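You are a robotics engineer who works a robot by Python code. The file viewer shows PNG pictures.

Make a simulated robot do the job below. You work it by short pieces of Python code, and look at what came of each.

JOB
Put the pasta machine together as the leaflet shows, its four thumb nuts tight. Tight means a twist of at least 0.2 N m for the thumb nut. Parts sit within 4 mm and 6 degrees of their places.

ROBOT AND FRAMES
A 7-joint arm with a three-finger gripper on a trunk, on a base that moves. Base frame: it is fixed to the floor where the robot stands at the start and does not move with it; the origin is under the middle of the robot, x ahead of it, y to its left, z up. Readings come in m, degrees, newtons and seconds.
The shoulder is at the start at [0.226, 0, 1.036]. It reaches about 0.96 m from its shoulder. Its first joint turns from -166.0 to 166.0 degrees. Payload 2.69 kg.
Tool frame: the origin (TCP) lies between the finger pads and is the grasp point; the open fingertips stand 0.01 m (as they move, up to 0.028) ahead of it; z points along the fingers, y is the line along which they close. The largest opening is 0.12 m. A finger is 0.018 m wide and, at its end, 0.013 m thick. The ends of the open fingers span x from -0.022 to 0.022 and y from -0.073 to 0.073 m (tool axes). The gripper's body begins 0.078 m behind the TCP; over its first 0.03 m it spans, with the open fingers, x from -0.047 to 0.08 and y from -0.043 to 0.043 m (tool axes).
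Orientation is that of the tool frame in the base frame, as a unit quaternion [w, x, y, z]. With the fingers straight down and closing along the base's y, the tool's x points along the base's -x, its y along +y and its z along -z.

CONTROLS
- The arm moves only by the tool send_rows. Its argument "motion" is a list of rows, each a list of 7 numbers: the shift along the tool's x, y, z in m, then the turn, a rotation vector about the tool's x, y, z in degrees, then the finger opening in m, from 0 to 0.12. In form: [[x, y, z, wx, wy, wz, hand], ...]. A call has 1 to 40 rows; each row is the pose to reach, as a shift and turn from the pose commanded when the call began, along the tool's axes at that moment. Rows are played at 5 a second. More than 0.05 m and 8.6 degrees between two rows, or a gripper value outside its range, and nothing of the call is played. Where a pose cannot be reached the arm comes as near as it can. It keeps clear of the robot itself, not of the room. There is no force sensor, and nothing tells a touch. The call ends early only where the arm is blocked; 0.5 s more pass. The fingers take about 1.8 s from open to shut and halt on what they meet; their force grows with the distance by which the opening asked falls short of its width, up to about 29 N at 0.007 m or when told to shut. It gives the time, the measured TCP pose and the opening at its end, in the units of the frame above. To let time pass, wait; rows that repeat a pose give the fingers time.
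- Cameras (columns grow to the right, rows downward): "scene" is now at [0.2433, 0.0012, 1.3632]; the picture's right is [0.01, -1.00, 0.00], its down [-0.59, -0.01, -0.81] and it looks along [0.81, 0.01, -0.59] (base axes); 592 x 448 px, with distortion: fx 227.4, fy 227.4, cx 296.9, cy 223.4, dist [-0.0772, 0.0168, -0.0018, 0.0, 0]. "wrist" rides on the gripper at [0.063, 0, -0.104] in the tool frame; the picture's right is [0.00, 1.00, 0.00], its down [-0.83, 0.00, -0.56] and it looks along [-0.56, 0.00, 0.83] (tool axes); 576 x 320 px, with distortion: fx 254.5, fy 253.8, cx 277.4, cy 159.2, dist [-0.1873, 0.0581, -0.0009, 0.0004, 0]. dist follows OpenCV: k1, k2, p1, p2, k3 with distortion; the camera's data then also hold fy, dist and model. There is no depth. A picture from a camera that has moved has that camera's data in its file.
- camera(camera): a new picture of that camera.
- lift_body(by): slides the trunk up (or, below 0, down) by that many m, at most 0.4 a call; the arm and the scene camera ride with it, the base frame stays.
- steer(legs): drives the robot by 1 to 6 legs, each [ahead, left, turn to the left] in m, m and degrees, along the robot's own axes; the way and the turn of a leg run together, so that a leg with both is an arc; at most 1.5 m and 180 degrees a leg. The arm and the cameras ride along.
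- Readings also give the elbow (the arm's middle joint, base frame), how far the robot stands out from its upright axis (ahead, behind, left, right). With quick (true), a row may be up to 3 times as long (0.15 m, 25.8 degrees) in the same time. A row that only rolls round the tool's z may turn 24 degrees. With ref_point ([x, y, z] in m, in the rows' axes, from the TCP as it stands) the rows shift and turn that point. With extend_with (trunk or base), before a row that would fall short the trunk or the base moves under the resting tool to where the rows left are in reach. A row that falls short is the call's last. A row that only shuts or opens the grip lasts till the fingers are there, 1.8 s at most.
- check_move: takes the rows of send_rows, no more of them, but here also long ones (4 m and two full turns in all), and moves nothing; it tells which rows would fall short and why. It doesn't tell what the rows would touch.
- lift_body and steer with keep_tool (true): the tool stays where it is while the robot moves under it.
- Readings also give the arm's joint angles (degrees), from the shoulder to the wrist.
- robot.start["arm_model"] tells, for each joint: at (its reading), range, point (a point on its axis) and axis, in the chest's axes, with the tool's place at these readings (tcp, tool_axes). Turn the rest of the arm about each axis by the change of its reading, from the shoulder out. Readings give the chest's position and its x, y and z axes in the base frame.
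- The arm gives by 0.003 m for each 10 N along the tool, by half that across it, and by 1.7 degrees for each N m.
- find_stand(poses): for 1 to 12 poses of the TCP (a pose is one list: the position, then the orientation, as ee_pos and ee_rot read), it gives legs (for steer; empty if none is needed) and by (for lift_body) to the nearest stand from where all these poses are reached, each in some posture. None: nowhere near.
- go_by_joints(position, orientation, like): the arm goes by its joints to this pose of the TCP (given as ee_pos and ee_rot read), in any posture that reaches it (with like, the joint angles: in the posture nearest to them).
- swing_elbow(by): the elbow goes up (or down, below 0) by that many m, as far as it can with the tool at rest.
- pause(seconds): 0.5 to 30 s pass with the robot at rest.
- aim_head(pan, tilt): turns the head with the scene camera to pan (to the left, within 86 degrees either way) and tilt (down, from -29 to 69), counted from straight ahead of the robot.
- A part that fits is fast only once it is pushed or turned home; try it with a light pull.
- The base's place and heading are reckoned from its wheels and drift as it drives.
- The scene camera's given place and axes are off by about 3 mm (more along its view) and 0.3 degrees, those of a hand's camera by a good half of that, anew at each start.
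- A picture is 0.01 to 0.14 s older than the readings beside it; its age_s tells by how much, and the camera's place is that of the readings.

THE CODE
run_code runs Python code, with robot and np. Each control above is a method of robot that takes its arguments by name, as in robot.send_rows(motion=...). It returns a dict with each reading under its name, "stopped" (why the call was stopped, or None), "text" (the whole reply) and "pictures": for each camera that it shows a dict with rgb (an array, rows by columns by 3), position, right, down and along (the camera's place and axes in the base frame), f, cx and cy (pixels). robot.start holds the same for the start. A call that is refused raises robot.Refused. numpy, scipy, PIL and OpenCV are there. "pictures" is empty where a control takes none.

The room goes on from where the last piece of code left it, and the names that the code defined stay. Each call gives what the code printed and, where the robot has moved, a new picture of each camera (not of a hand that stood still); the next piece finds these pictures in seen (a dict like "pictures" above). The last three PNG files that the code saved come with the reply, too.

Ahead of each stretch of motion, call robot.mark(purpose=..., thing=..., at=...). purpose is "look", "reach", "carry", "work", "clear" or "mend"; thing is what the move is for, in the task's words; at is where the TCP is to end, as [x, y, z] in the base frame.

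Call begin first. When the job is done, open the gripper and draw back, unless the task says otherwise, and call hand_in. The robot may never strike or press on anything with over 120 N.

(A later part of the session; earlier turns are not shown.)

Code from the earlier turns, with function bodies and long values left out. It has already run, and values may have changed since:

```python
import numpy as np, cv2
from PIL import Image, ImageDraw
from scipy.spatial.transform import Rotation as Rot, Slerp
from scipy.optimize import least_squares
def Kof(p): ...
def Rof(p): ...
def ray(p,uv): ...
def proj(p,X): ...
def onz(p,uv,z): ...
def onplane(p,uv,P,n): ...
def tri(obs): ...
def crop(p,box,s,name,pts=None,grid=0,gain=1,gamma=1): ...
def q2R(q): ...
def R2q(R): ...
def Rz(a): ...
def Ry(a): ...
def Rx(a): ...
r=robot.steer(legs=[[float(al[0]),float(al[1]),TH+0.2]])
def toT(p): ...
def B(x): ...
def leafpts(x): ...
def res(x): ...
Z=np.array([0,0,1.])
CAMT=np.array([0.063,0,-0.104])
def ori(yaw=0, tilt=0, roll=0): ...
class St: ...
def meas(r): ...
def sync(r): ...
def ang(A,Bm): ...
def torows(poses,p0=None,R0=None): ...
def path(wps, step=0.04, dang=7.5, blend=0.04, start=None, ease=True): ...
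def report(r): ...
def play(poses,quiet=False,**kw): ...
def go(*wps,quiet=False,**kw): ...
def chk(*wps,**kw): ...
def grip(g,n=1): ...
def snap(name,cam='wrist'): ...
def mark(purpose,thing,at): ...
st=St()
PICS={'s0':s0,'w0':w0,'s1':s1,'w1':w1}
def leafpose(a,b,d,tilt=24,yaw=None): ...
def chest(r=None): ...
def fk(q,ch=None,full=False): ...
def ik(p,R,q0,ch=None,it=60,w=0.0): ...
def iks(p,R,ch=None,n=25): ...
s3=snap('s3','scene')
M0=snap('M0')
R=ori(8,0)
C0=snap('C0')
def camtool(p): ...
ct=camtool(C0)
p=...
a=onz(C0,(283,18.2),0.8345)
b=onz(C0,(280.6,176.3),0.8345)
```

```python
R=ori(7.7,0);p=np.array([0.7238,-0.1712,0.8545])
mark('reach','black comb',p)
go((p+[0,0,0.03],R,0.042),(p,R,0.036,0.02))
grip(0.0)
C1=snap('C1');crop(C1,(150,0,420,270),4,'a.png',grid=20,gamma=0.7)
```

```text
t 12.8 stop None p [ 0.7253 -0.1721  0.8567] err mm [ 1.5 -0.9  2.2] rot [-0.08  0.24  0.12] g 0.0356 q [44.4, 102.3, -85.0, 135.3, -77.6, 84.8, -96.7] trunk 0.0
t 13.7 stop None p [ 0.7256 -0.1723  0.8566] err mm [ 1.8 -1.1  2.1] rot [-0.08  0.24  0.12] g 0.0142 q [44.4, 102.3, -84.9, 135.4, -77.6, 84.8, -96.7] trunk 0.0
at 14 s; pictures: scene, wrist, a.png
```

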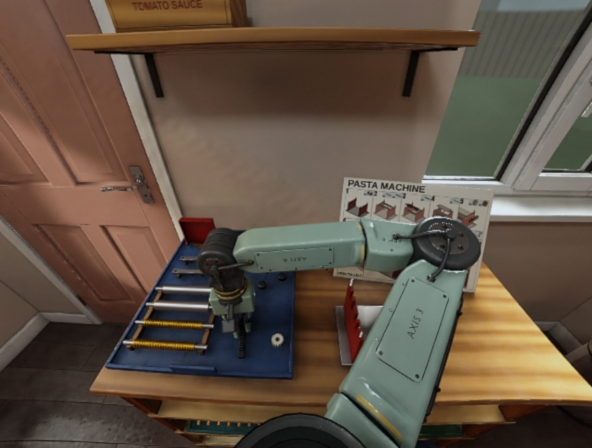

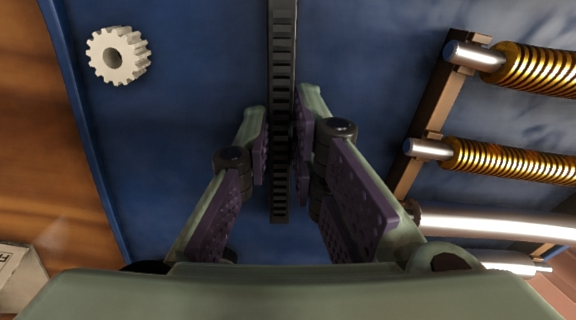

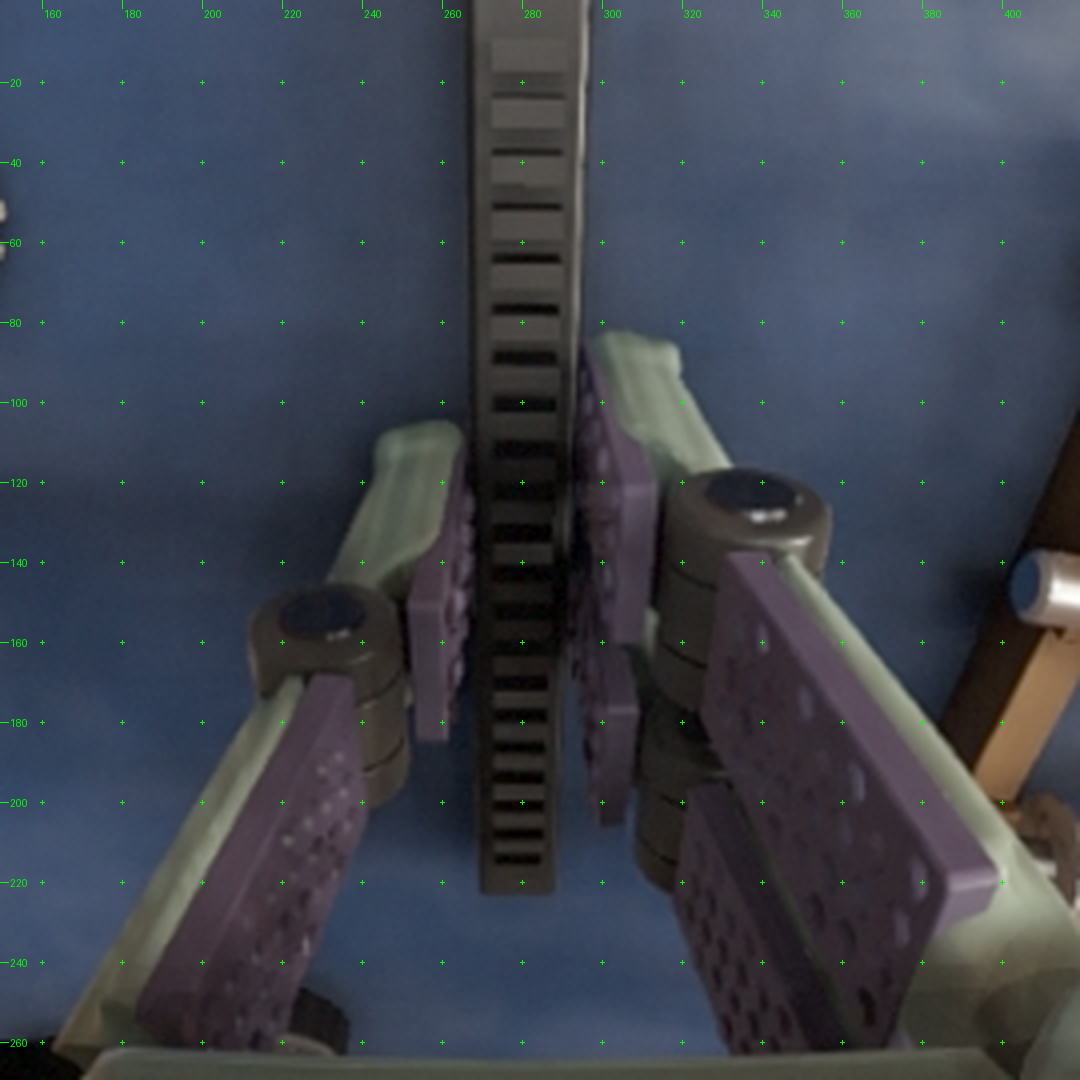

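```python
mark('carry','black comb',(0.69,-0.505,0.92))
go((st.p+[0,0,0.06],None,None),((0.71,-0.28,1.0),ori(-45),None),((0.70,-0.425,1.01),ori(-90),None),blend=0.06)
M1=snap('M1');crop(M1,(130,40,420,270),5,'a.png',grid=20,gamma=0.8)
s4=snap('s4','scene')
```

```text
t 17.4 stop None p [ 0.7008 -0.4265  1.0113] err mm [ 0.8 -1.5  1.3] rot [0.   0.   0.01] g 0.0142 q [94.5, 108.5, -59.3, 130.0, -55.7, 99.6, -46.3] trunk 0.0
at 17 s; pictures: scene, wrist, a.png
```

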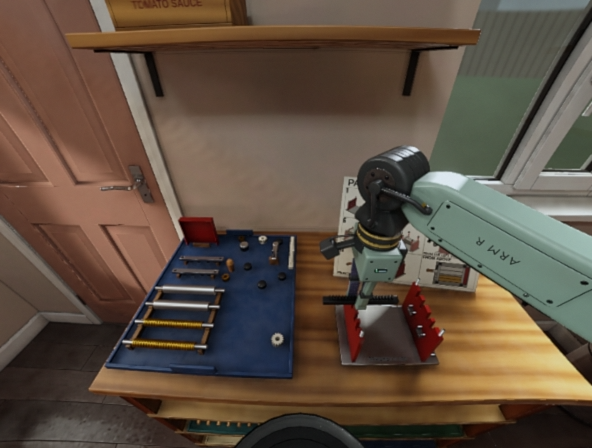

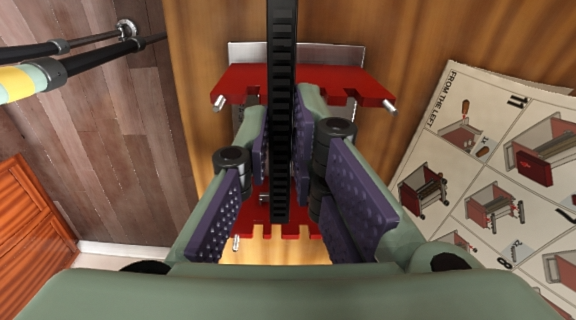

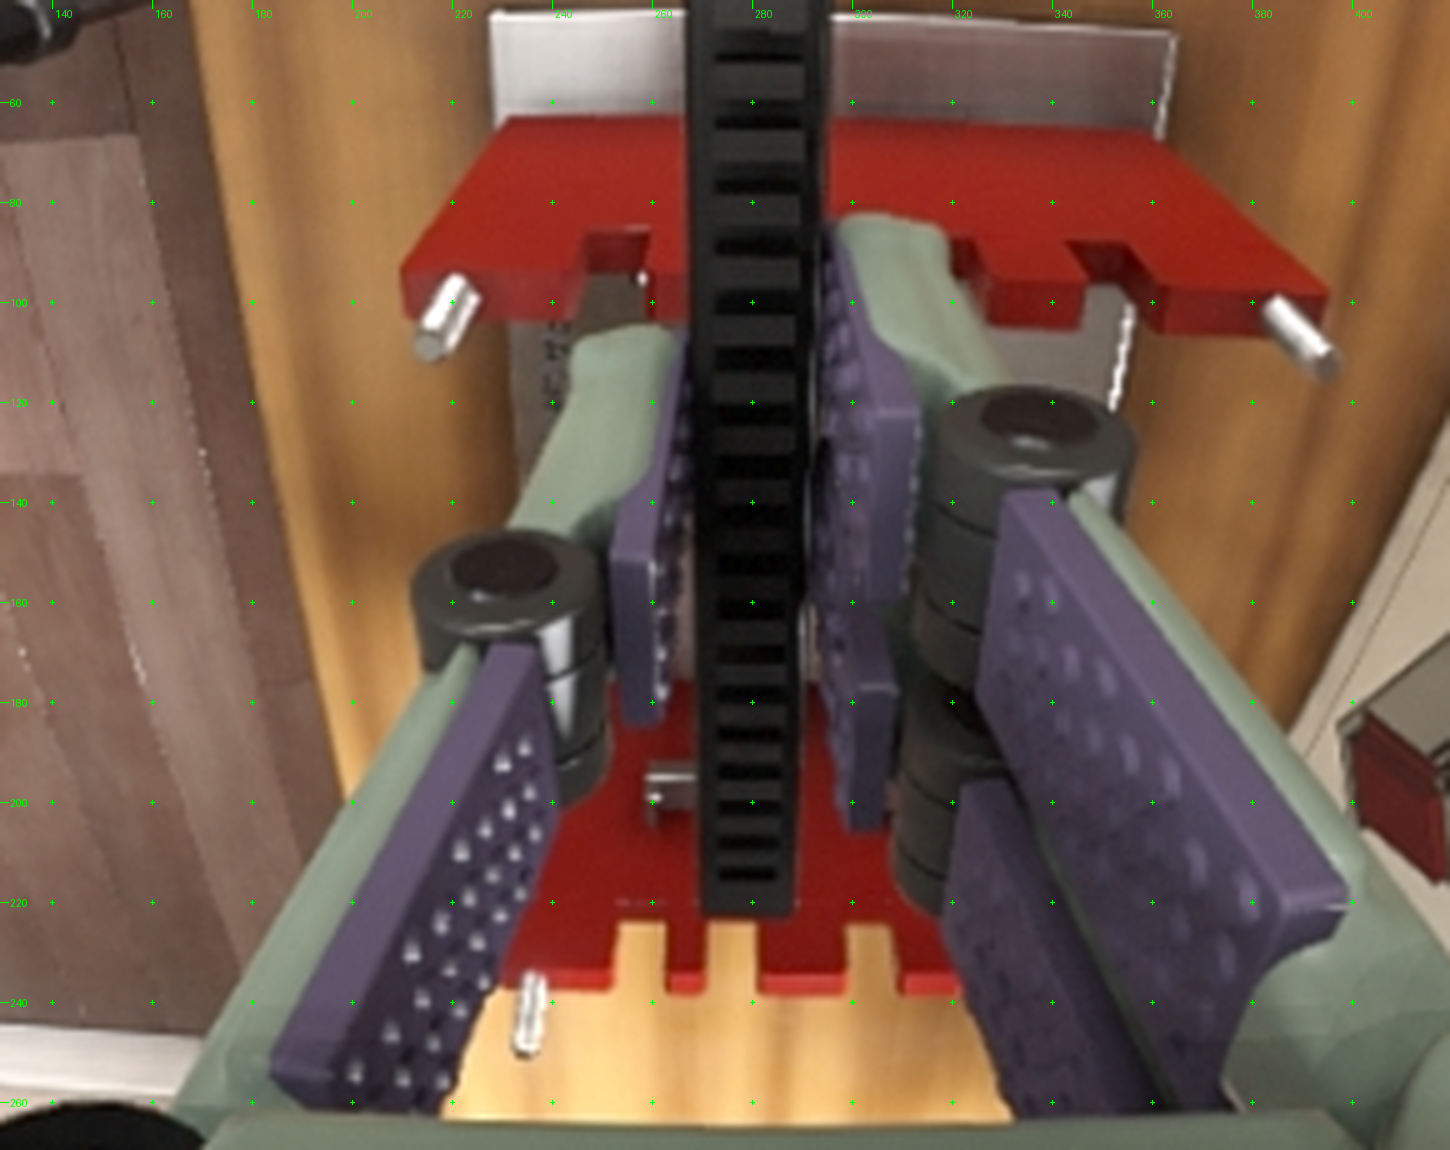

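```python
src5=r'''
RC0=np.array([[0,1,0],[-0.8313,0,-0.5558],[-0.5558,0,0.8313]]);u_,s_,v_=np.linalg.svd(RC0);RC0=u_@v_
def setcam(p,pos,Rc):
    q=dict(p);q['position']=pos;q['right'],q['down'],q['along']=Rc;return q
def toolof(p):
    Rt=Rof(p).T@RC0;return np.array(p['position'])-Rt@CAMT,Rt
def wcam(p,tp,tR,mount):
    Rc=Rot.from_rotvec(np.radians(mount[3:6])).as_matrix()@RC0
    return setcam(p,tp+tR@(CAMT+mount[:3]*1e-3),Rc@tR.T)
def nudge(tp,tR,d): return tp+d[:3]*1e-3,Rot.from_rotvec(np.radians(d[3:6])).as_matrix()@tR
'''
open('lib.py','a').write(src5);exec(src5)
names=['u0','v0','yaw','h','t','zt','hl','c1','c2','c3','c4','w','zs','s','zst','zb']
m0=dict(u0=713,v0=-506,yaw=0,h=73,t=8,zt=940,hl=69,c1=-37,c2=-18,c3=10,c4=36,w=10,zs=926,s=62,zst=956,zb=828)
def MW(m,a,b,z): return np.array([m['u0'],m['v0'],0])*1e-3+Rz(m['yaw'])@np.array([a,b,z])*1e-3
def mp(m,k):
    side,io,al,zz=k
    b={'i':m['h'],'o':m['h']+m['t'],'m':m['h']+m['t']/2}[io]*(1 if side=='L' else -1)
    a={'F':-m['hl'],'B':m['hl'],'sF':-m['s'],'sB':m['s']}.get(al)
    if a is None: a=m['c'+al[0]]+(m['w']/2 if al[1]=='b' else -m['w']/2)
    return MW(m,a,b,m[zz])
T='zt'
OBS={'M0':[(('L','o','F',T),(363.5,72.3)),(('L','i','F',T),(353.5,71.8)),(('L','o','1f',T),(359.5,105)),(('L','i','1f',T),(350.3,104.5)),(('L','o','1b',T),(357,120.3)),(('L','i','1b',T),(347.7,120)),(('L','o','2f',T),(355.7,129)),(('L','i','2f',T),(347,128.7)),(('L','o','2b',T),(353,142.8)),(('L','i','2b',T),(344.5,142.5)),(('L','o','3f',T),(350,161.3)),(('L','i','3f',T),(342,161)),(('L','o','3b',T),(347.5,173.8)),(('L','i','3b',T),(339.5,173.5)),(('L','o','4f',T),(346,185.2)),(('L','i','4f',T),(338,185)),(('L','o','4b',T),(343.5,196.5)),(('L','i','4b',T),(336,196.3)),
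(('R','o','1f',T),(153.8,103)),(('R','i','1f',T),(163.2,103)),(('R','o','1b',T),(157,118.7)),(('R','i','1b',T),(166,118.7)),(('R','o','3f',T),(165,159.3)),(('R','i','3f',T),(173.3,159.3)),(('R','o','3b',T),(168.7,171.5)),(('R','i','3b',T),(176.5,171.7)),(('R','o','4f',T),(170.5,182.7)),(('R','i','4f',T),(178,183)),(('R','o','4b',T),(173.7,194.3)),(('R','i','4b',T),(181.5,194.5)),(('R','i','B',T),(186.5,214.3)),
(('L','m','sF','zst'),(365.8,89.8)),(('L','m','sB','zst'),(341,224)),(('R','m','sB','zst'),(174.5,222.5)),(('L','i','F','zb'),(328.7,56)),(('R','i','F','zb'),(196.7,55.7))],
'M1':[(('L','o','F',T),(209.7,93.5)),(('L','i','F',T),(210,102.8)),(('L','o','1f',T),(244,93.8)),(('L','i','1f',T),(244,103.5)),(('L','o','1f','zs'),(246.3,86)),(('L','o','1b','zs'),(259.5,86)),(('L','o','4f','zs'),(342.7,87.7)),(('L','o','4b','zs'),(354.5,88)),(('L','o','3b',T),(324.5,95.5)),(('L','i','3b',T),(325.5,105)),(('L','o','4f',T),(345.5,96.3)),(('L','i','4f',T),(346.5,105.3)),(('L','o','4b',T),(360.3,96.7)),(('L','i','4b',T),(361.5,106)),(('L','o','B',T),(395,97.5)),(('L','i','B',T),(395,106.5)),(('L','o','F','zb'),(231,63)),(('L','o','B','zb'),(360.5,65)),
(('L','m','sF','zst'),(215.5,108.7)),(('L','m','sB','zst'),(394.3,111.3)),(('R','m','sF','zst'),(234.8,249.3)),(('R','o','1f','zs'),(253.3,224)),(('R','o','1b','zs'),(262.5,224)),(('R','o','2f','zs'),(271,224)),(('R','o','2b','zs'),(280.7,224.3)),(('R','o','3f','zs'),(298.7,224.5)),(('R','o','3b','zs'),(307.7,224.5)),(('R','o','1f',T),(251.8,237.7)),(('R','o','1b',T),(262.3,237.8)),(('R','o','2f',T),(270.5,238)),(('R','o','2b',T),(281,238)),(('R','o','3f',T),(299.7,238.2)),(('R','o','3b',T),(309.7,238.3))],
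'w1':[(('L','m','sB','zst'),(327.5,144.5)),(('R','m','sB','zst'),(206.3,143.8)),(('L','m','sF','zst'),(341,43.8)),(('R','m','sF','zst'),(192.8,42.5)),(('L','i','F','zb'),(320.8,24.7)),(('R','i','F','zb'),(219.5,23.6)),(('L','o','F',T),(341.2,32.8)),(('R','o','F',T),(194.2,31.5)),(('L','o','4f',T),(331.2,117.2)),(('R','o','4f',T),(203.5,115.4))]}
keys=list(OBS)
def unpack(x):
    m=dict(zip(names,x[:16]));return m,x[16:22],{k:x[22+6*i:28+6*i] for i,k in enumerate(keys)}
def res(x):
    m,mt,ds=unpack(x);out=[mt[:3]/2,mt[3:]/0.2]
    for k in keys:
        c=wcam(PICS[k],*nudge(*toolof(PICS[k]),ds[k]),mt)
        out+=[(proj(c,[mp(m,a) for a,b in OBS[k]])-[b for a,b in OBS[k]]).ravel()/0.5,ds[k][:3]/0.6,ds[k][3:]/0.12]
    return np.concatenate(out)
o=least_squares(res,np.r_[[m0[n] for n in names],np.zeros(6+6*len(keys))],loss='soft_l1')
m,mt,ds=unpack(o.x);print({k:round(float(v),2) for k,v in m.items()},mt,ds,np.sqrt(np.mean(o.fun**2)))
```

```text
{'u0': 717.47, 'v0': -510.21, 'yaw': -0.71, 'h': 75.5, 't': 7.7, 'zt': 928.81, 'hl': 72.65, 'c1': -40.19, 'c2': -19.49, 'c3': 11.91, 'c4': 38.12, 'w': 12.72, 'zs': 908.29, 's': 63.66, 'zst': 948.5, 'zb': 823.81} [-0.0599 -1.1272  0.4252  0.0631  0.0262 -0.0148] {'M0': array([-0.609 , -0.2152,  0.0695,  0.    ,  0.0045, -0.0381]), 'M1': array([-0.0488,  0.039 , -0.0663,  0.0132,  0.0066,  0.002 ]), 'w1': array([ 0.7819,  0.1701, -0.0031,  0.0052, -0.043 ,  0.0293])} 1.2746775780800303
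at 17 s; pictures: none, as the robot has not moved
```

```python
src6=r'''
from scipy.ndimage import map_coordinates, gaussian_filter
def MW(m,a,b,z): return np.array([m['u0'],m['v0'],0])*1e-3+Rz(m['yaw'])@np.array([a,b,z])*1e-3
def MWs(m,P): return np.array([m['u0'],m['v0'],0])*1e-3+np.asarray(P,float)@Rz(m['yaw']).T*1e-3
def toM(m,X): return (np.asarray(X)*1e3-np.array([m['u0'],m['v0'],0]))@Rz(m['yaw'])
def profile(m):
    P=[(-m['hl'],m['zb']),(-m['hl'],m['zt'])]
    for i in '1234':
        c=m['c'+i];w=m['w']/2;wb=m.get('wb',m['w'])/2
        P+=[(c-w,m['zt']),(c-wb,m['zs']),(c+wb,m['zs']),(c+w,m['zt'])]
    return P+[(m['hl'],m['zt']),(m['hl'],m['zb'])]
def medges(m):
    E=[];P=profile(m)
    for s in(1,-1):
        bi,bo=s*m['h'],s*(m['h']+m['t'])
        for b in(bi,bo):
            for i in range(len(P)): E.append(((P[i][0],b,P[i][1]),(P[(i+1)%len(P)][0],b,P[(i+1)%len(P)][1])))
        for a,z in P: E.append(((a,bi,z),(a,bo,z)))
    return np.array(E,float)
def insolid(m,Q,e=0.25):
    a,b,z=Q[...,0],np.abs(Q[...,1]),Q[...,2]
    s=(np.abs(a)<m['hl']-e)&(b>m['h']+e)&(b<m['h']+m['t']-e)&(z<m['zt']-e)&(z>m['zb'])
    for i in '1234': s&=~((np.abs(a-m['c'+i])<m['w']/2+e)&(z>m['zs']-e))
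    return s
def visible(m,cam,Q):
    C=toM(m,cam['position']);d=C-Q;d/=np.linalg.norm(d,axis=1)[:,None]
    ts=np.r_[np.arange(0.5,20,0.5),np.arange(20,330,2.)]
    return ~insolid(m,Q[:,None]+ts[None,:,None]*d[:,None]).any(1)
def esamples(m,cam,sp=2.0,marg=1.5):
    E=medges(m);idx=[];ts=[]
    for i,(A,Bq) in enumerate(E):
        L=np.linalg.norm(Bq-A);n=max(1,int((L-2*marg)/(sp if L<30 else 2.5*sp)))
        for t in np.linspace(marg/L,1-marg/L,n): idx.append(i);ts.append(t)
    idx=np.array(idx);ts=np.array(ts);Q=E[idx,0]+(E[idx,1]-E[idx,0])*ts[:,None]
    Xc=(MWs(m,Q)-cam['position'])@Rof(cam).T
    ok=visible(m,cam,Q)&(Xc[:,2]>0.02)&(np.abs(Xc[:,0])<1.5*Xc[:,2])&(np.abs(Xc[:,1])<1.0*Xc[:,2])
    return idx[ok],ts[ok]
def epts(m,idx,ts):
    E=medges(m);return MWs(m,E[idx,0]+(E[idx,1]-E[idx,0])*ts[:,None])
def ematch(m,cam,rng=2.5):
    idx,ts=esamples(m,cam)
    uv=proj(cam,epts(m,idx,ts));uv2=proj(cam,epts(m,idx,ts+1e-3));tg=uv2-uv;tg/=np.linalg.norm(tg,axis=1)[:,None];nr=np.c_[-tg[:,1],tg[:,0]]
    I=cam['rgb'].astype(float);H,W=I.shape[:2]
    ok=(uv[:,0]>5)&(uv[:,0]<W-6)&(uv[:,1]>5)&(uv[:,1]<H-6)
    s=np.arange(-rng-2,rng+2.01,0.25)
    prof=0
    for o_ in(-1,0,1):
        G=uv[:,None]+s[None,:,None]*nr[:,None]+o_*tg[:,None]*0.8
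        prof=prof+np.stack([map_coordinates(I[...,c],[G[...,1],G[...,0]],order=3,mode='nearest') for c in range(3)],-1)/3
    g=np.linalg.norm(prof[:,4:]-prof[:,:-4],axis=2);sc=s[2:-2]
    g2=np.where(np.abs(sc)<=rng,g,0);k=g2.argmax(1);n=np.arange(len(k))
    y0,y1,y2=g[n,k-1],g[n,k],g[n,k+1];off=sc[k]+0.25*np.clip((y0-y2)/(2*(y0-2*y1+y2)-1e-9),-1,1)
    A=prof[n,np.clip(k+2-7,0,len(s)-1)];Bq=prof[n,np.clip(k+2+7,0,len(s)-1)]
    red=lambda c:(c[:,0]>2.6*c[:,1])&(c[:,0]>2.2*c[:,2])&(c[:,0]>35)
    ok&=(y1>9)&(y1>=y0)&(y1>=y2)&(red(A)|red(Bq))
    return idx[ok],ts[ok],(uv+off[:,None]*nr)[ok],nr[ok]
def eres(m,cam,M): return ((proj(cam,epts(m,M[0],M[1]))-M[2])*M[3]).sum(1)
def overlay(m,cam,box,s,name,extra=None,**kw):
    idx,ts=esamples(m,cam,sp=1.0,marg=0.2);pts=list(proj(cam,epts(m,idx,ts)))
    if extra is not None: pts+=list(proj(cam,extra))
    im=crop(cam,box,s,None,**kw);d=ImageDraw.Draw(im)
    for q in pts:
        X=(q[0]-box[0]+.5)*s;Y=(q[1]-box[1]+.5)*s;d.rectangle([X-.5,Y-.5,X+.5,Y+.5],fill=(0,255,255))
    im.save(name)
def circ(c,n,r,k=24):
    n=np.array(n,float);n/=np.linalg.norm(n);a=np.cross(n,[0.3,0.5,0.81]);a/=np.linalg.norm(a);b=np.cross(n,a);t=np.linspace(0,2*np.pi,k,endpoint=False)
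    return np.array(c)+r*(np.cos(t)[:,None]*a+np.sin(t)[:,None]*b)
'''
open('lib.py','a').write(src6);exec(src6)
names=['u0','v0','yaw','h','t','zt','hl','c1','c2','c3','c4','w','zs','zb','wb']
m['wb']=m['w']
def bundle(keys,m,mt,ds,iters=3,free=names,rng=2.0):
    nn=len(free)
    def unpack(x): return {**m,**dict(zip(free,x[:nn]))},x[nn:nn+6],{k:x[nn+6+6*i:nn+12+6*i] for i,k in enumerate(keys)}
    x=np.r_[[m[n] for n in free],mt,np.concatenate([ds.get(k,np.zeros(6)) for k in keys])]
    TP={k:toolof(PICS[k]) for k in keys}
    for it in range(iters):
        mm,mt_,d_=unpack(x)
        MS={k:ematch(mm,wcam(PICS[k],*nudge(*TP[k],d_[k]),mt_),rng if it==0 else 1.5) for k in keys}
        def res(x):
            mm,mt_,d_=unpack(x);out=[mt_[:3]/2,mt_[3:]/0.2]
            for k in keys:
                out+=[d_[k][:3]/0.6,d_[k][3:]/0.12]
            for k in keys:
                e=eres(mm,wcam(PICS[k],*nudge(*TP[k],d_[k]),mt_),MS[k])/0.35
                out.append(np.sign(e)*np.sqrt(np.log1p(e*e))*0.5)
            return np.concatenate(out)
        o=least_squares(res,x,max_nfev=15);x=o.x
    mm,mt_,d_=unpack(x)
    print({k:round(float(v),2) for k,v in mm.items()},'mount',mt_.round(2))
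    for k in keys:
        e=eres(mm,wcam(PICS[k],*nudge(*TP[k],d_[k]),mt_),MS[k]);print(k,d_[k].round(2),len(e),'mad %.2f'%np.median(np.abs(e)))
    return mm,mt_,{**ds,**d_}
m,mt,ds=bundle(keys,m,mt,ds)
def cam(k): return wcam(PICS[k],*nudge(*toolof(PICS[k]),ds.get(k,np.zeros(6))),mt)
studs=lambda:np.vstack([circ(MW(m,a*m['s'],b*(m['h']+m['t']/2),z),Z,0.003,12) for a in(1,-1) for b in (1,-1) for z in(m['zt'],m['zst'])])
overlay(m,cam('M0'),(135,40,375,235),6,'a.png',studs());overlay(m,cam('M1'),(195,40,410,260),6,'b.png',studs())
```

```text
{'u0': 717.36, 'v0': -509.94, 'yaw': -0.82, 'h': 75.23, 't': 7.92, 'zt': 929.69, 'hl': 72.31, 'c1': -40.24, 'c2': -19.57, 'c3': 12.15, 'c4': 38.39, 'w': 11.43, 'zs': 908.42, 's': 63.66, 'zst': 948.5, 'zb': 823.22, 'wb': 10.74} mount [-0.05 -1.18  0.57  0.12 -0.01 -0.05]
M0 [-0.57 -0.08  0.48  0.01 -0.02 -0.01] 428 mad 0.11
M1 [-0.07  0.03 -0.46  0.04  0.04  0.01] 355 mad 0.16
w1 [ 0.64  0.05 -0.02  0.05 -0.06 -0.01] 450 mad 0.14
at 17 s; pictures: a.png, b.png
```

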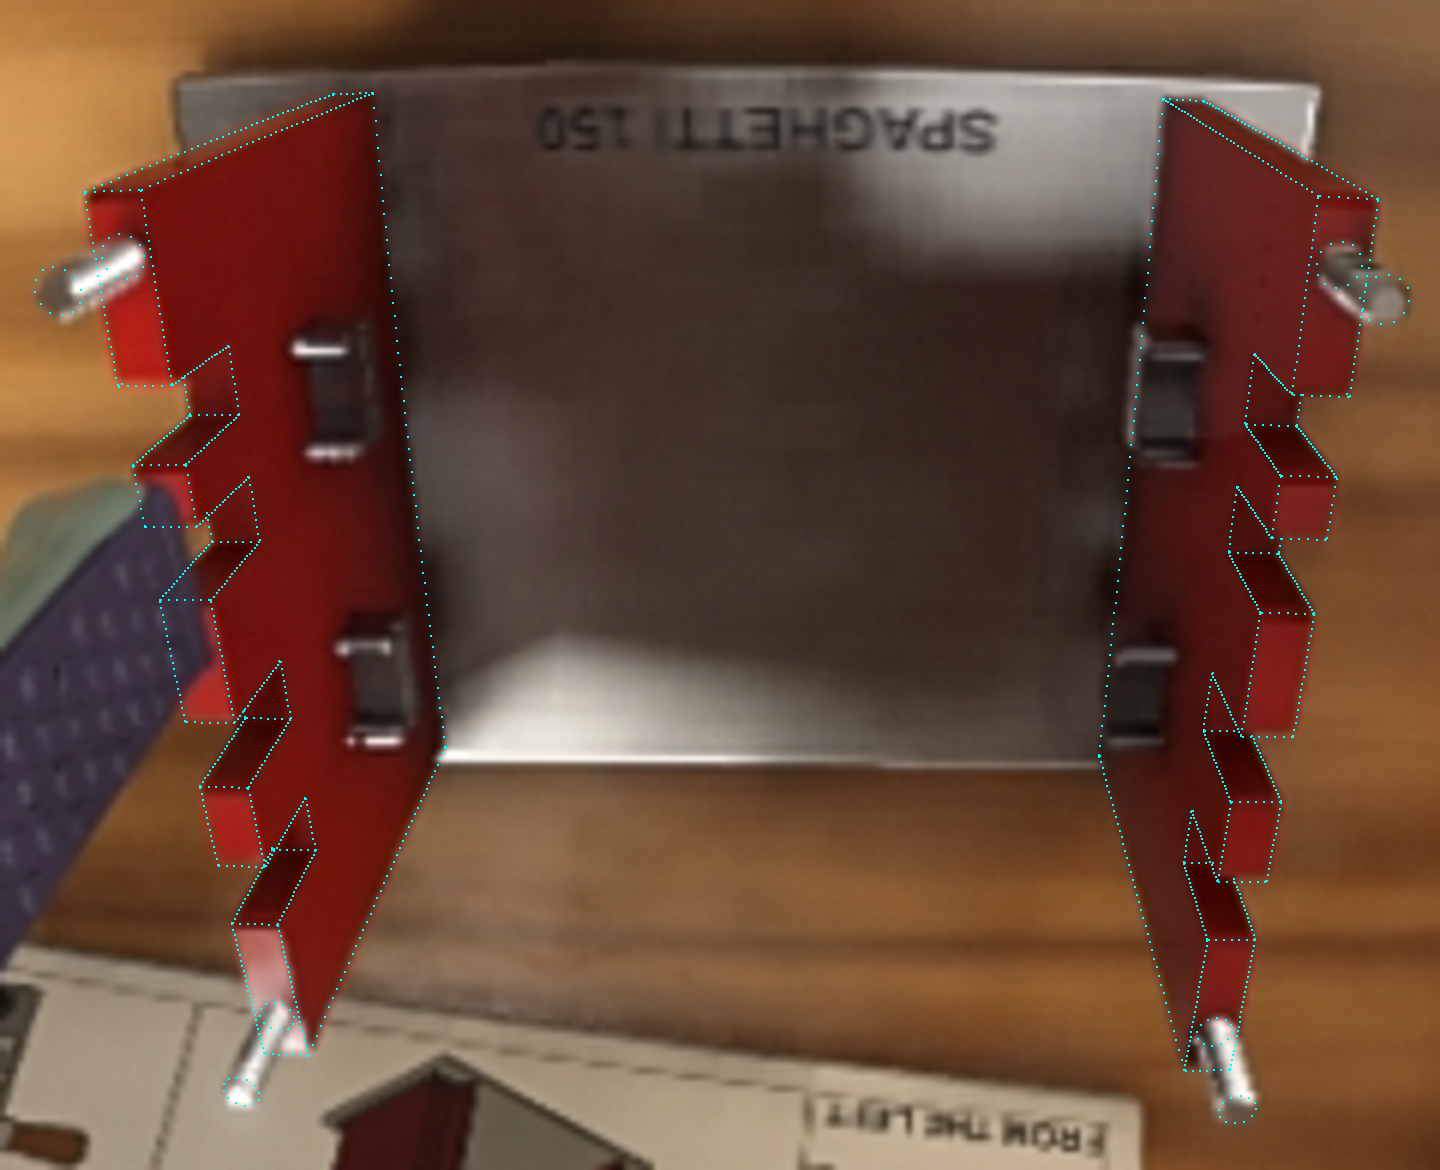

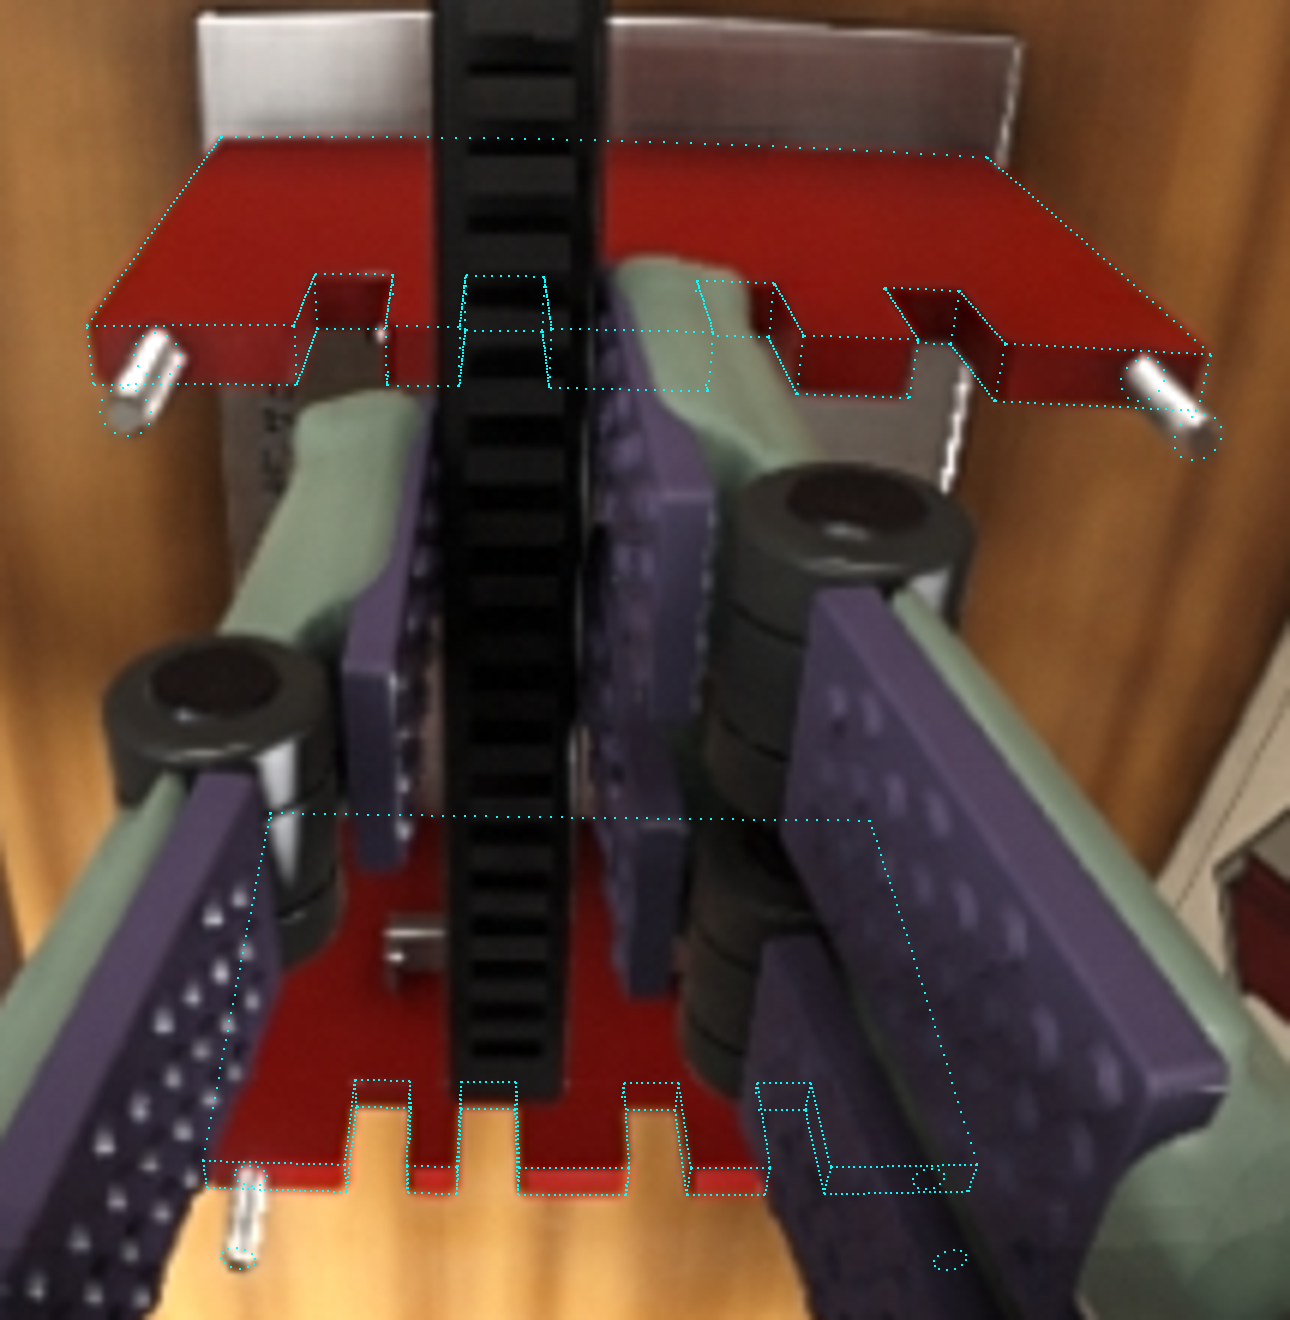

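```python
c=cam('M0');nb=Rz(m['yaw'])@np.array([0,1,0.])
for s,uv in [(1,(335.3,97.7)),(1,(334,116.6)),(1,(330.3,148.7)),(1,(328.5,163.2)),(-1,(183.3,97.4)),(-1,(185.7,114.8)),(-1,(190.7,147.5)),(-1,(192.5,163))]:
    print(s,toM(m,onplane(c,uv,MW(m,0,s*m['h'],0),nb)))
c=cam('w1')
for s,uv in [(1,(324.8,54.6)),(1,(323.5,67.6)),(1,(321,93)),(1,(319.8,105.2)),(-1,(212.8,53.8)),(-1,(213.5,67)),(-1,(216,92)),(-1,(217.5,104.5))]:
    print('w1',s,toM(m,onplane(c,uv,MW(m,0,s*m['h'],0),nb)))
c=cam('M1')
for uv in [(258.7,192),(258.7,195),(259,199),(259,204.5)]: print('M1',toM(m,onplane(c,uv,MW(m,0,-m['h'],0),nb)),toM(m,onplane(c,uv,MW(m,0,-m['h']+10,0),nb)))
crop(M0,(170,85,215,175),12,'a.png',grid=10,gamma=0.7);crop(M0,(305,85,350,175),12,'b.png',grid=10,gamma=0.7)
c0=cam('C0');c1=cam('C1')
X,e=tri([(c0,(280.6,176.5)),(c1,(278.7,222.7))]);print('far end',X,e)
print(tri([(c0,(179.6,61.1)),(cam('M0'),(461.1,104.7))]),tri([(c0,(179.6,61.1)),(c1,(112,57))]))
tp,tR=toolof(C1);print(tp,tR.T@(onz(c1,(278.7,222.7),0.8345)-tp),tR.T@(onz(c0,(283,18),0.8345)-tp),tR.T@(onz(c0,(280.6,176.5),0.8345)-tp))
for k in ('M0','M1','C0','C1'): print(k,(toolof(PICS[k])[0]-PICS[k]['cmd'][0])*1e3,np.degrees(Rot.from_matrix(toolof(PICS[k])[1]@PICS[k]['cmd'][1].T).as_rotvec()))
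```

```text
1 [-37.9218  75.2313 877.7579]
1 [-19.2545  75.2313 881.3529]
1 [ 16.6444  75.2313 882.3791]
1 [ 34.3639  75.2313 882.7609]
-1 [-38.0601 -75.2313 882.2492]
-1 [-19.8358 -75.2313 882.2097]
-1 [ 17.5617 -75.2313 881.889 ]
-1 [ 35.7154 -75.2313 884.0502]
w1 1 [-38.591   75.2313 882.1498]
w1 1 [-20.782   75.2313 881.8756]
w1 1 [ 15.8204  75.2313 882.4032]
w1 1 [ 34.3619  75.2313 883.0648]
w1 -1 [-37.5058 -75.2313 880.5332]
w1 -1 [-20.0421 -75.2313 883.2653]
w1 -1 [ 16.2999 -75.2313 882.6608]
w1 -1 [ 36.1469 -75.2313 881.2597]
M1 [-42.5598 -75.2313 859.4615] [-41.616  -65.2313 870.8508]
M1 [-42.2088 -75.2313 865.3804] [-41.2808 -65.2313 876.5036]
M1 [-41.3748 -75.2313 873.0141] [-40.4843 -65.2313 883.7941]
M1 [-40.7931 -75.2313 883.0897] [-39.9287 -65.2313 893.4168]
far end [ 0.7914 -0.1624  0.8417] [0.4048 0.5833]
(array([ 0.6933, -0.2582,  0.8369]), array([0.6708, 0.4195])) (array([ 0.6922, -0.2567,  0.8414]), array([0.7251, 1.1934]))
[ 0.7241 -0.1712  0.8557] [-0.0759 -0.0002  0.0212] [ 0.0727 -0.      0.0213] [-0.0734 -0.0009  0.0212]
M0 [-0.0654 -0.8736 -0.9267] [ 0.1315 -0.0776  0.181 ]
M1 [-0.7574 -0.297  -0.2138] [0.0126 0.0384 0.1846]
C0 [-1.453   0.4112  0.4568] [0.1661 0.3407 0.0342]
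C1 [ 0.2792 -0.0155  1.236 ] [0.013  0.0606 0.3172]
at 17 s; pictures: a.png, b.png
```

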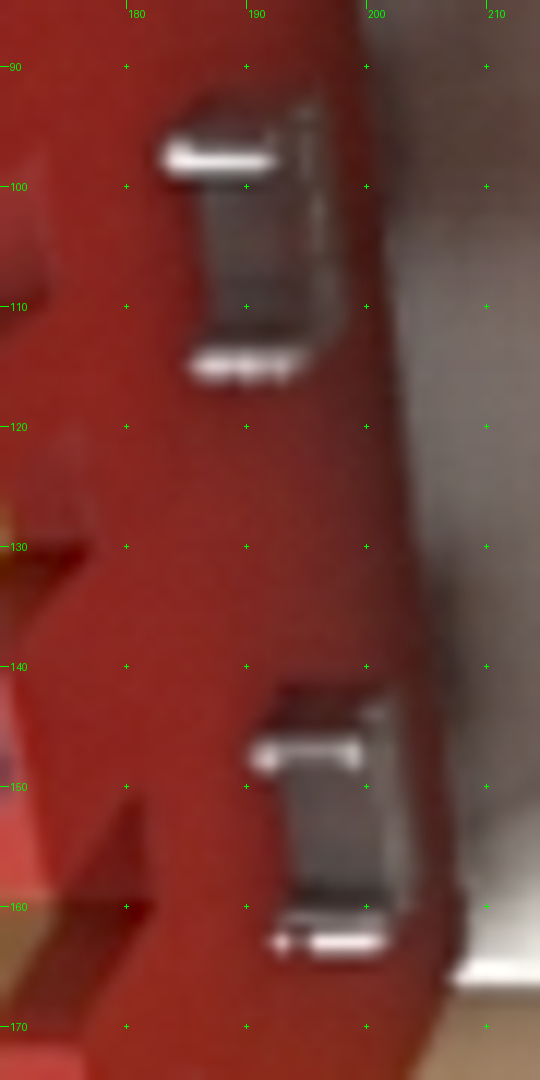

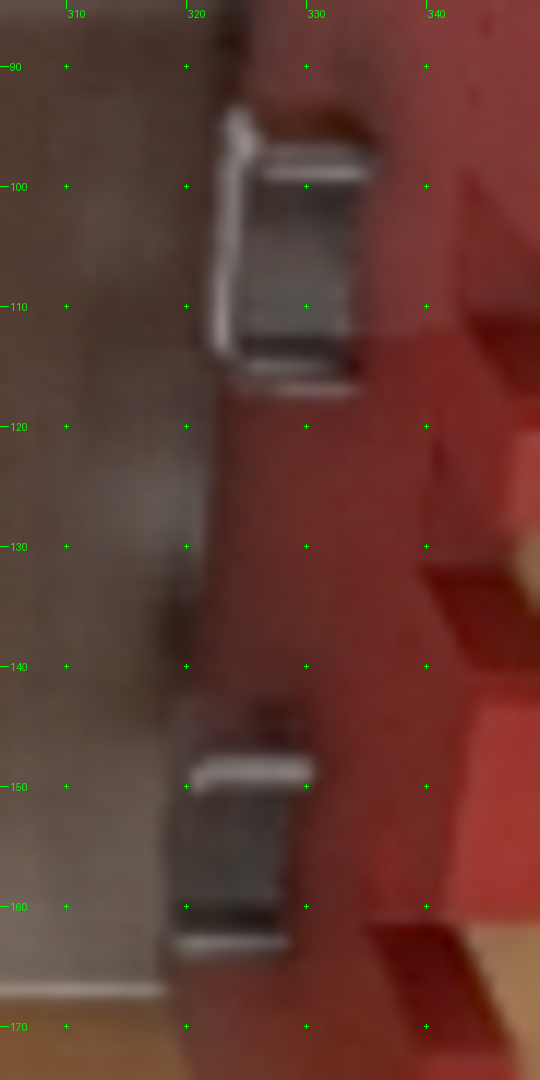

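```python
PICS['w1']['cmd']=meas(r)
print(PICS['w1']['cmd'])
src7=r'''
def toolcam(p):
    Rt=Rof(p).T@RC0;return np.array(p['position'])-Rt@CAMT,Rt
def toolof(p): return p['cmd']
def cam(k): return wcam(PICS[k],*nudge(*toolof(PICS[k]),ds.get(k,np.zeros(6))),mt)
def tool(k): return nudge(*toolof(PICS[k]),ds.get(k,np.zeros(6)))
def reg(k,rngs=(3.5,2,1.5),sp=1.0,sr=0.25):
    d=np.zeros(6);TP=toolof(PICS[k])
    for g in rngs:
        M=ematch(m,wcam(PICS[k],*nudge(*TP,d),mt),g)
        def res(d):
            e=eres(m,wcam(PICS[k],*nudge(*TP,d),mt),M)/(0.25*g)
            return np.r_[d[:3]/sp,d[3:]/sr,np.sign(e)*np.sqrt(np.log1p(e*e))*0.5]
        d=least_squares(res,d).x
    e=eres(m,wcam(PICS[k],*nudge(*TP,d),mt),M);ds[k]=d
    print('reg',k,d.round(2),len(e),'mad %.2f'%np.median(np.abs(e)),'cam-cmd',((toolcam(PICS[k])[0]-TP[0])*1e3).round(1),'ee-cmd',((PICS[k]['tcp']-TP[0])*1e3).round(1))
    return d
'''
open('lib.py','a').write(src7);exec(src7)
m['u0']+=0.8;m['v0']+=0.6
m,mt,ds=bundle(keys,m,mt,{},rng=3)
c0=cam('C0');c1=cam('C1')
print('far end',*tri([(c0,(280.6,176.5)),(c1,(278.7,222.7))]))
print(tri([(c0,(179.6,61.1)),(cam('M0'),(461.1,104.7))]),tri([(c0,(179.6,61.1)),(c1,(112,57))]))
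tp,tR=toolof(C1)
for z in(0.8345,0.837): print(tR.T@(onz(c1,(278.7,222.7),z)-tp),tR.T@(onz(c0,(283,18),z)-tp),tR.T@(onz(c0,(280.6,176.5),z)-tp))
print(tri([(c0,(274.3,18.5)),(cam('M0'),(518.5,75.3))]),tri([(c0,(291.8,18.5)),(cam('M0'),(529.3,75.2))]))
```

```text
(array([ 0.677 , -0.4961,  1.1284]), array([[-1.    , -0.0007,  0.002 ],
       [-0.0007,  1.    , -0.0004],
       [-0.002 , -0.0004, -1.    ]]))
{'u0': 717.8, 'v0': -509.19, 'yaw': -1.0, 'h': 74.65, 't': 7.86, 'zt': 932.3, 'hl': 71.74, 'c1': -39.92, 'c2': -19.4, 'c3': 12.06, 'c4': 38.1, 'w': 11.34, 'zs': 911.19, 's': 63.66, 'zst': 948.5, 'zb': 826.8, 'wb': 10.67} mount [-0.69 -1.24 -0.04  0.11 -0.05 -0.05]
M0 [ 0.05 -0.12  0.13  0.05 -0.08 -0.02] 430 mad 0.13
M1 [-0.09  0.02 -0.17  0.03  0.06  0.01] 354 mad 0.16
w1 [0.04 0.1  0.04 0.04 0.02 0.  ] 452 mad 0.13
far end [ 0.802  -0.1614  0.8319] [0.6135 0.8632]
(array([ 0.6953, -0.2582,  0.8387]), array([0.3854, 0.2396])) (array([ 0.6943, -0.2585,  0.8378]), array([1.1049, 1.7927]))
[-0.0759 -0.0002  0.02  ] [ 0.0699 -0.0014  0.02  ] [-0.0767 -0.0015  0.02  ]
[-0.0731 -0.0002  0.0175] [ 0.07   -0.0014  0.0175] [-0.0748 -0.0015  0.0175]
(array([ 0.6559, -0.1882,  0.836 ]), array([0.0229, 0.0148])) (array([ 0.6546, -0.1757,  0.8376]), array([0.9275, 0.6203]))
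at 17 s; pictures: none, as the robot has not moved
```

```python
m['zst']+=2.6;m['s']*=0.992
RM=ori(-90+m['yaw'])
ac=(m['c1']+m['c2'])/2
p=MW(m,ac+0.3,2.2,966)
mark('carry','black comb',MW(m,ac,2.2,905))
go((p+[0,0.005,0.03],RM,None),(p,RM,None,0.025),blend=0.03)
snap('M2');reg('M2');c=cam('M2');tp,tR=tool('M2')
def boxpts(c,R,hx,n=12):
    out=[]
    for ax in range(3):
        for s1 in(-1,1):
            for s2 in(-1,1):
                for t in np.linspace(-1,1,n):
                    v=[s1,s2];v.insert(ax,t);out.append(np.array(c)+R@(np.array(v)*hx))
    return np.array(out)
overlay(m,c,(170,0,400,265),5,'a.png',boxpts(tp+tR@[-0.0022,0,0.023],tR,np.array([0.0723,0.007,0.005])),gamma=0.7)
```

```text
t 18.7 stop None p [ 0.6889 -0.5077  0.9666] err mm [ 0.4 -1.2  0.6] rot [0.25 0.03 0.08] g 0.0142 q [104.8, 103.5, -66.7, 129.5, -64.4, 98.3, -59.5] trunk 0.0
reg M2 [-0.17  0.09 -0.7   0.05 -0.01 -0.06] 77 mad 0.21 cam-cmd [-0.3 -0.8 -0.5] ee-cmd [ 0.4 -1.2  0.6]
at 19 s; pictures: scene, wrist, a.png
```

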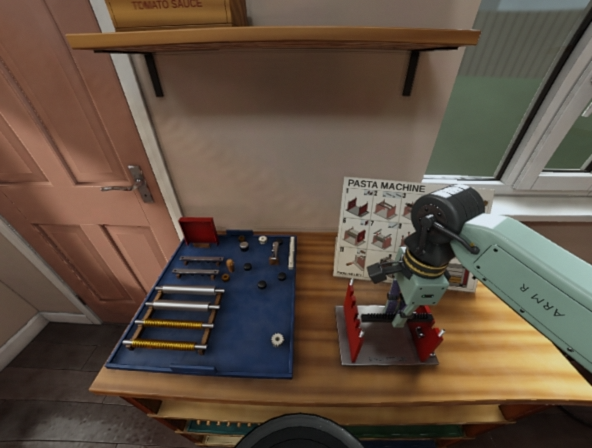

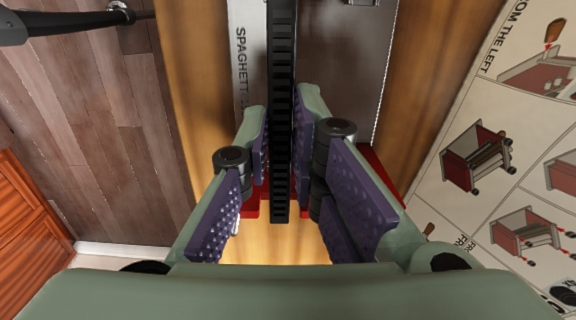

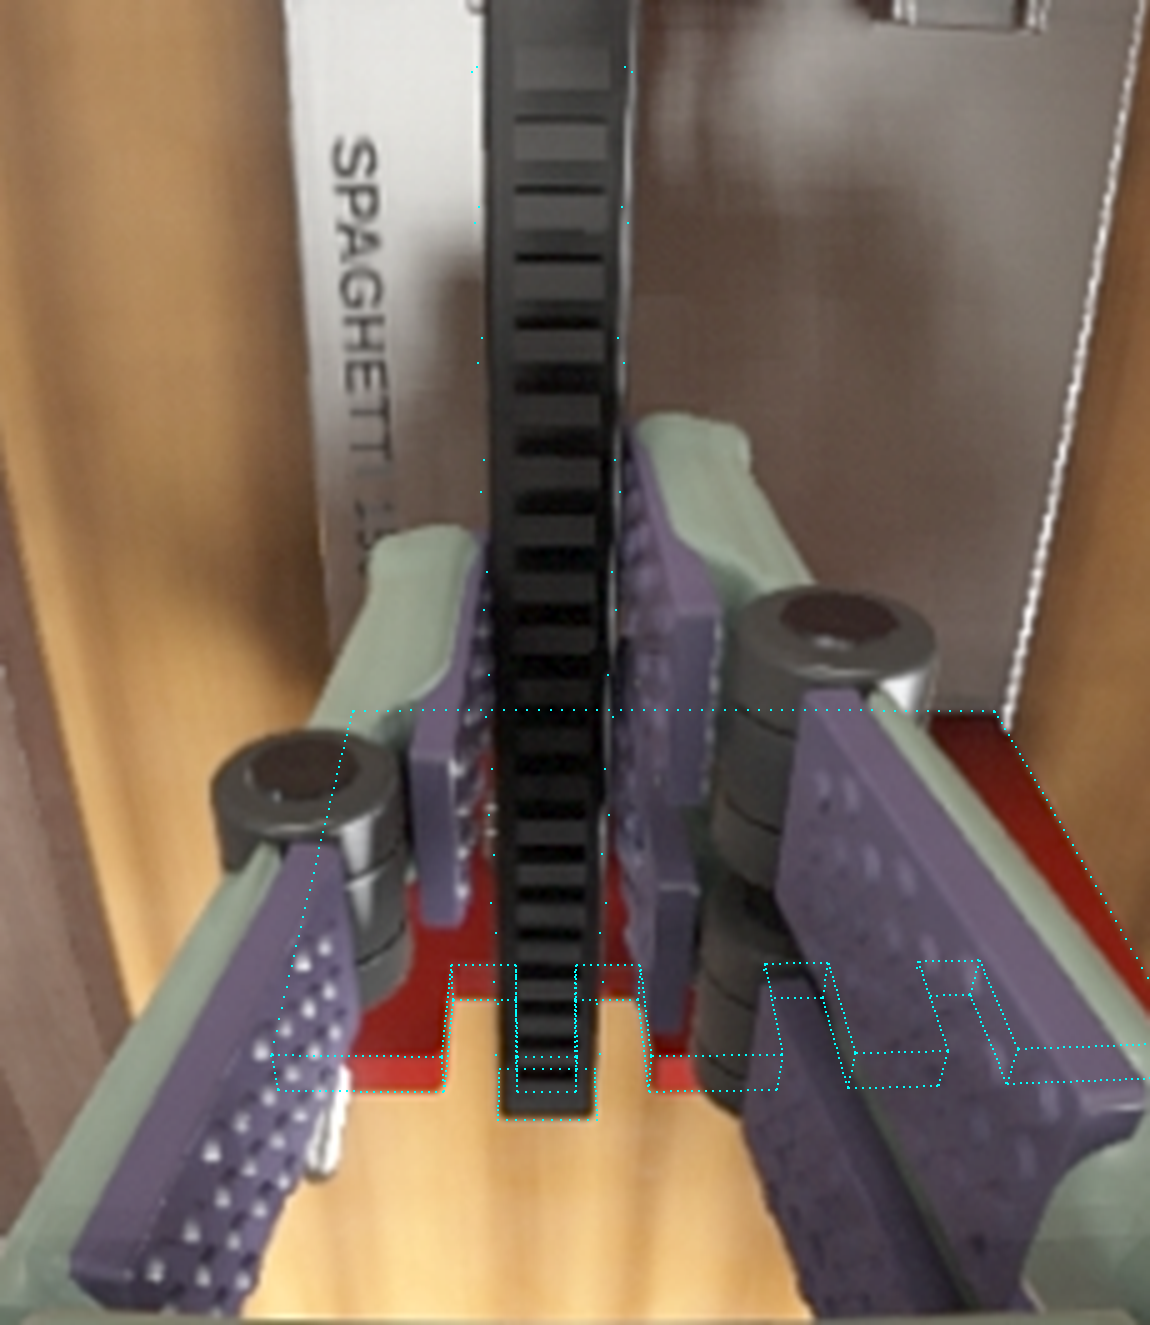

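```python
RM2=ori(-90+m['yaw']+0.3)
go((MW(m,ac,2.2,918),RM2,None,0.02),(MW(m,ac,2.2,905.5),RM2,None,0.006))
snap('M3');reg('M3');c=cam('M3');tp,tR=tool('M3')
overlay(m,c,(170,0,400,265),5,'a.png',boxpts(tp+tR@[-0.0022,0,0.023],tR,np.array([0.0723,0.007,0.005])),gamma=0.7)
crop(snap('s5','scene'),(330,270,450,370),9,'b.png',gamma=0.7)
```

```text
t 20.1 stop None p [ 0.6886 -0.507   0.9121] err mm [ 0.5 -0.6  6.6] rot [-0.29 -0.19 -0.22] g 0.0142 q [105.0, 99.9, -74.1, 133.6, -72.1, 94.4, -58.3] trunk 0.0
reg M3 [-0.74  0.43  0.14 -0.   -0.02 -0.04] 37 mad 0.16 cam-cmd [1.8 0.5 5.5] ee-cmd [ 0.5 -0.6  6.6]
at 20 s; pictures: scene, wrist, a.png, b.png
```

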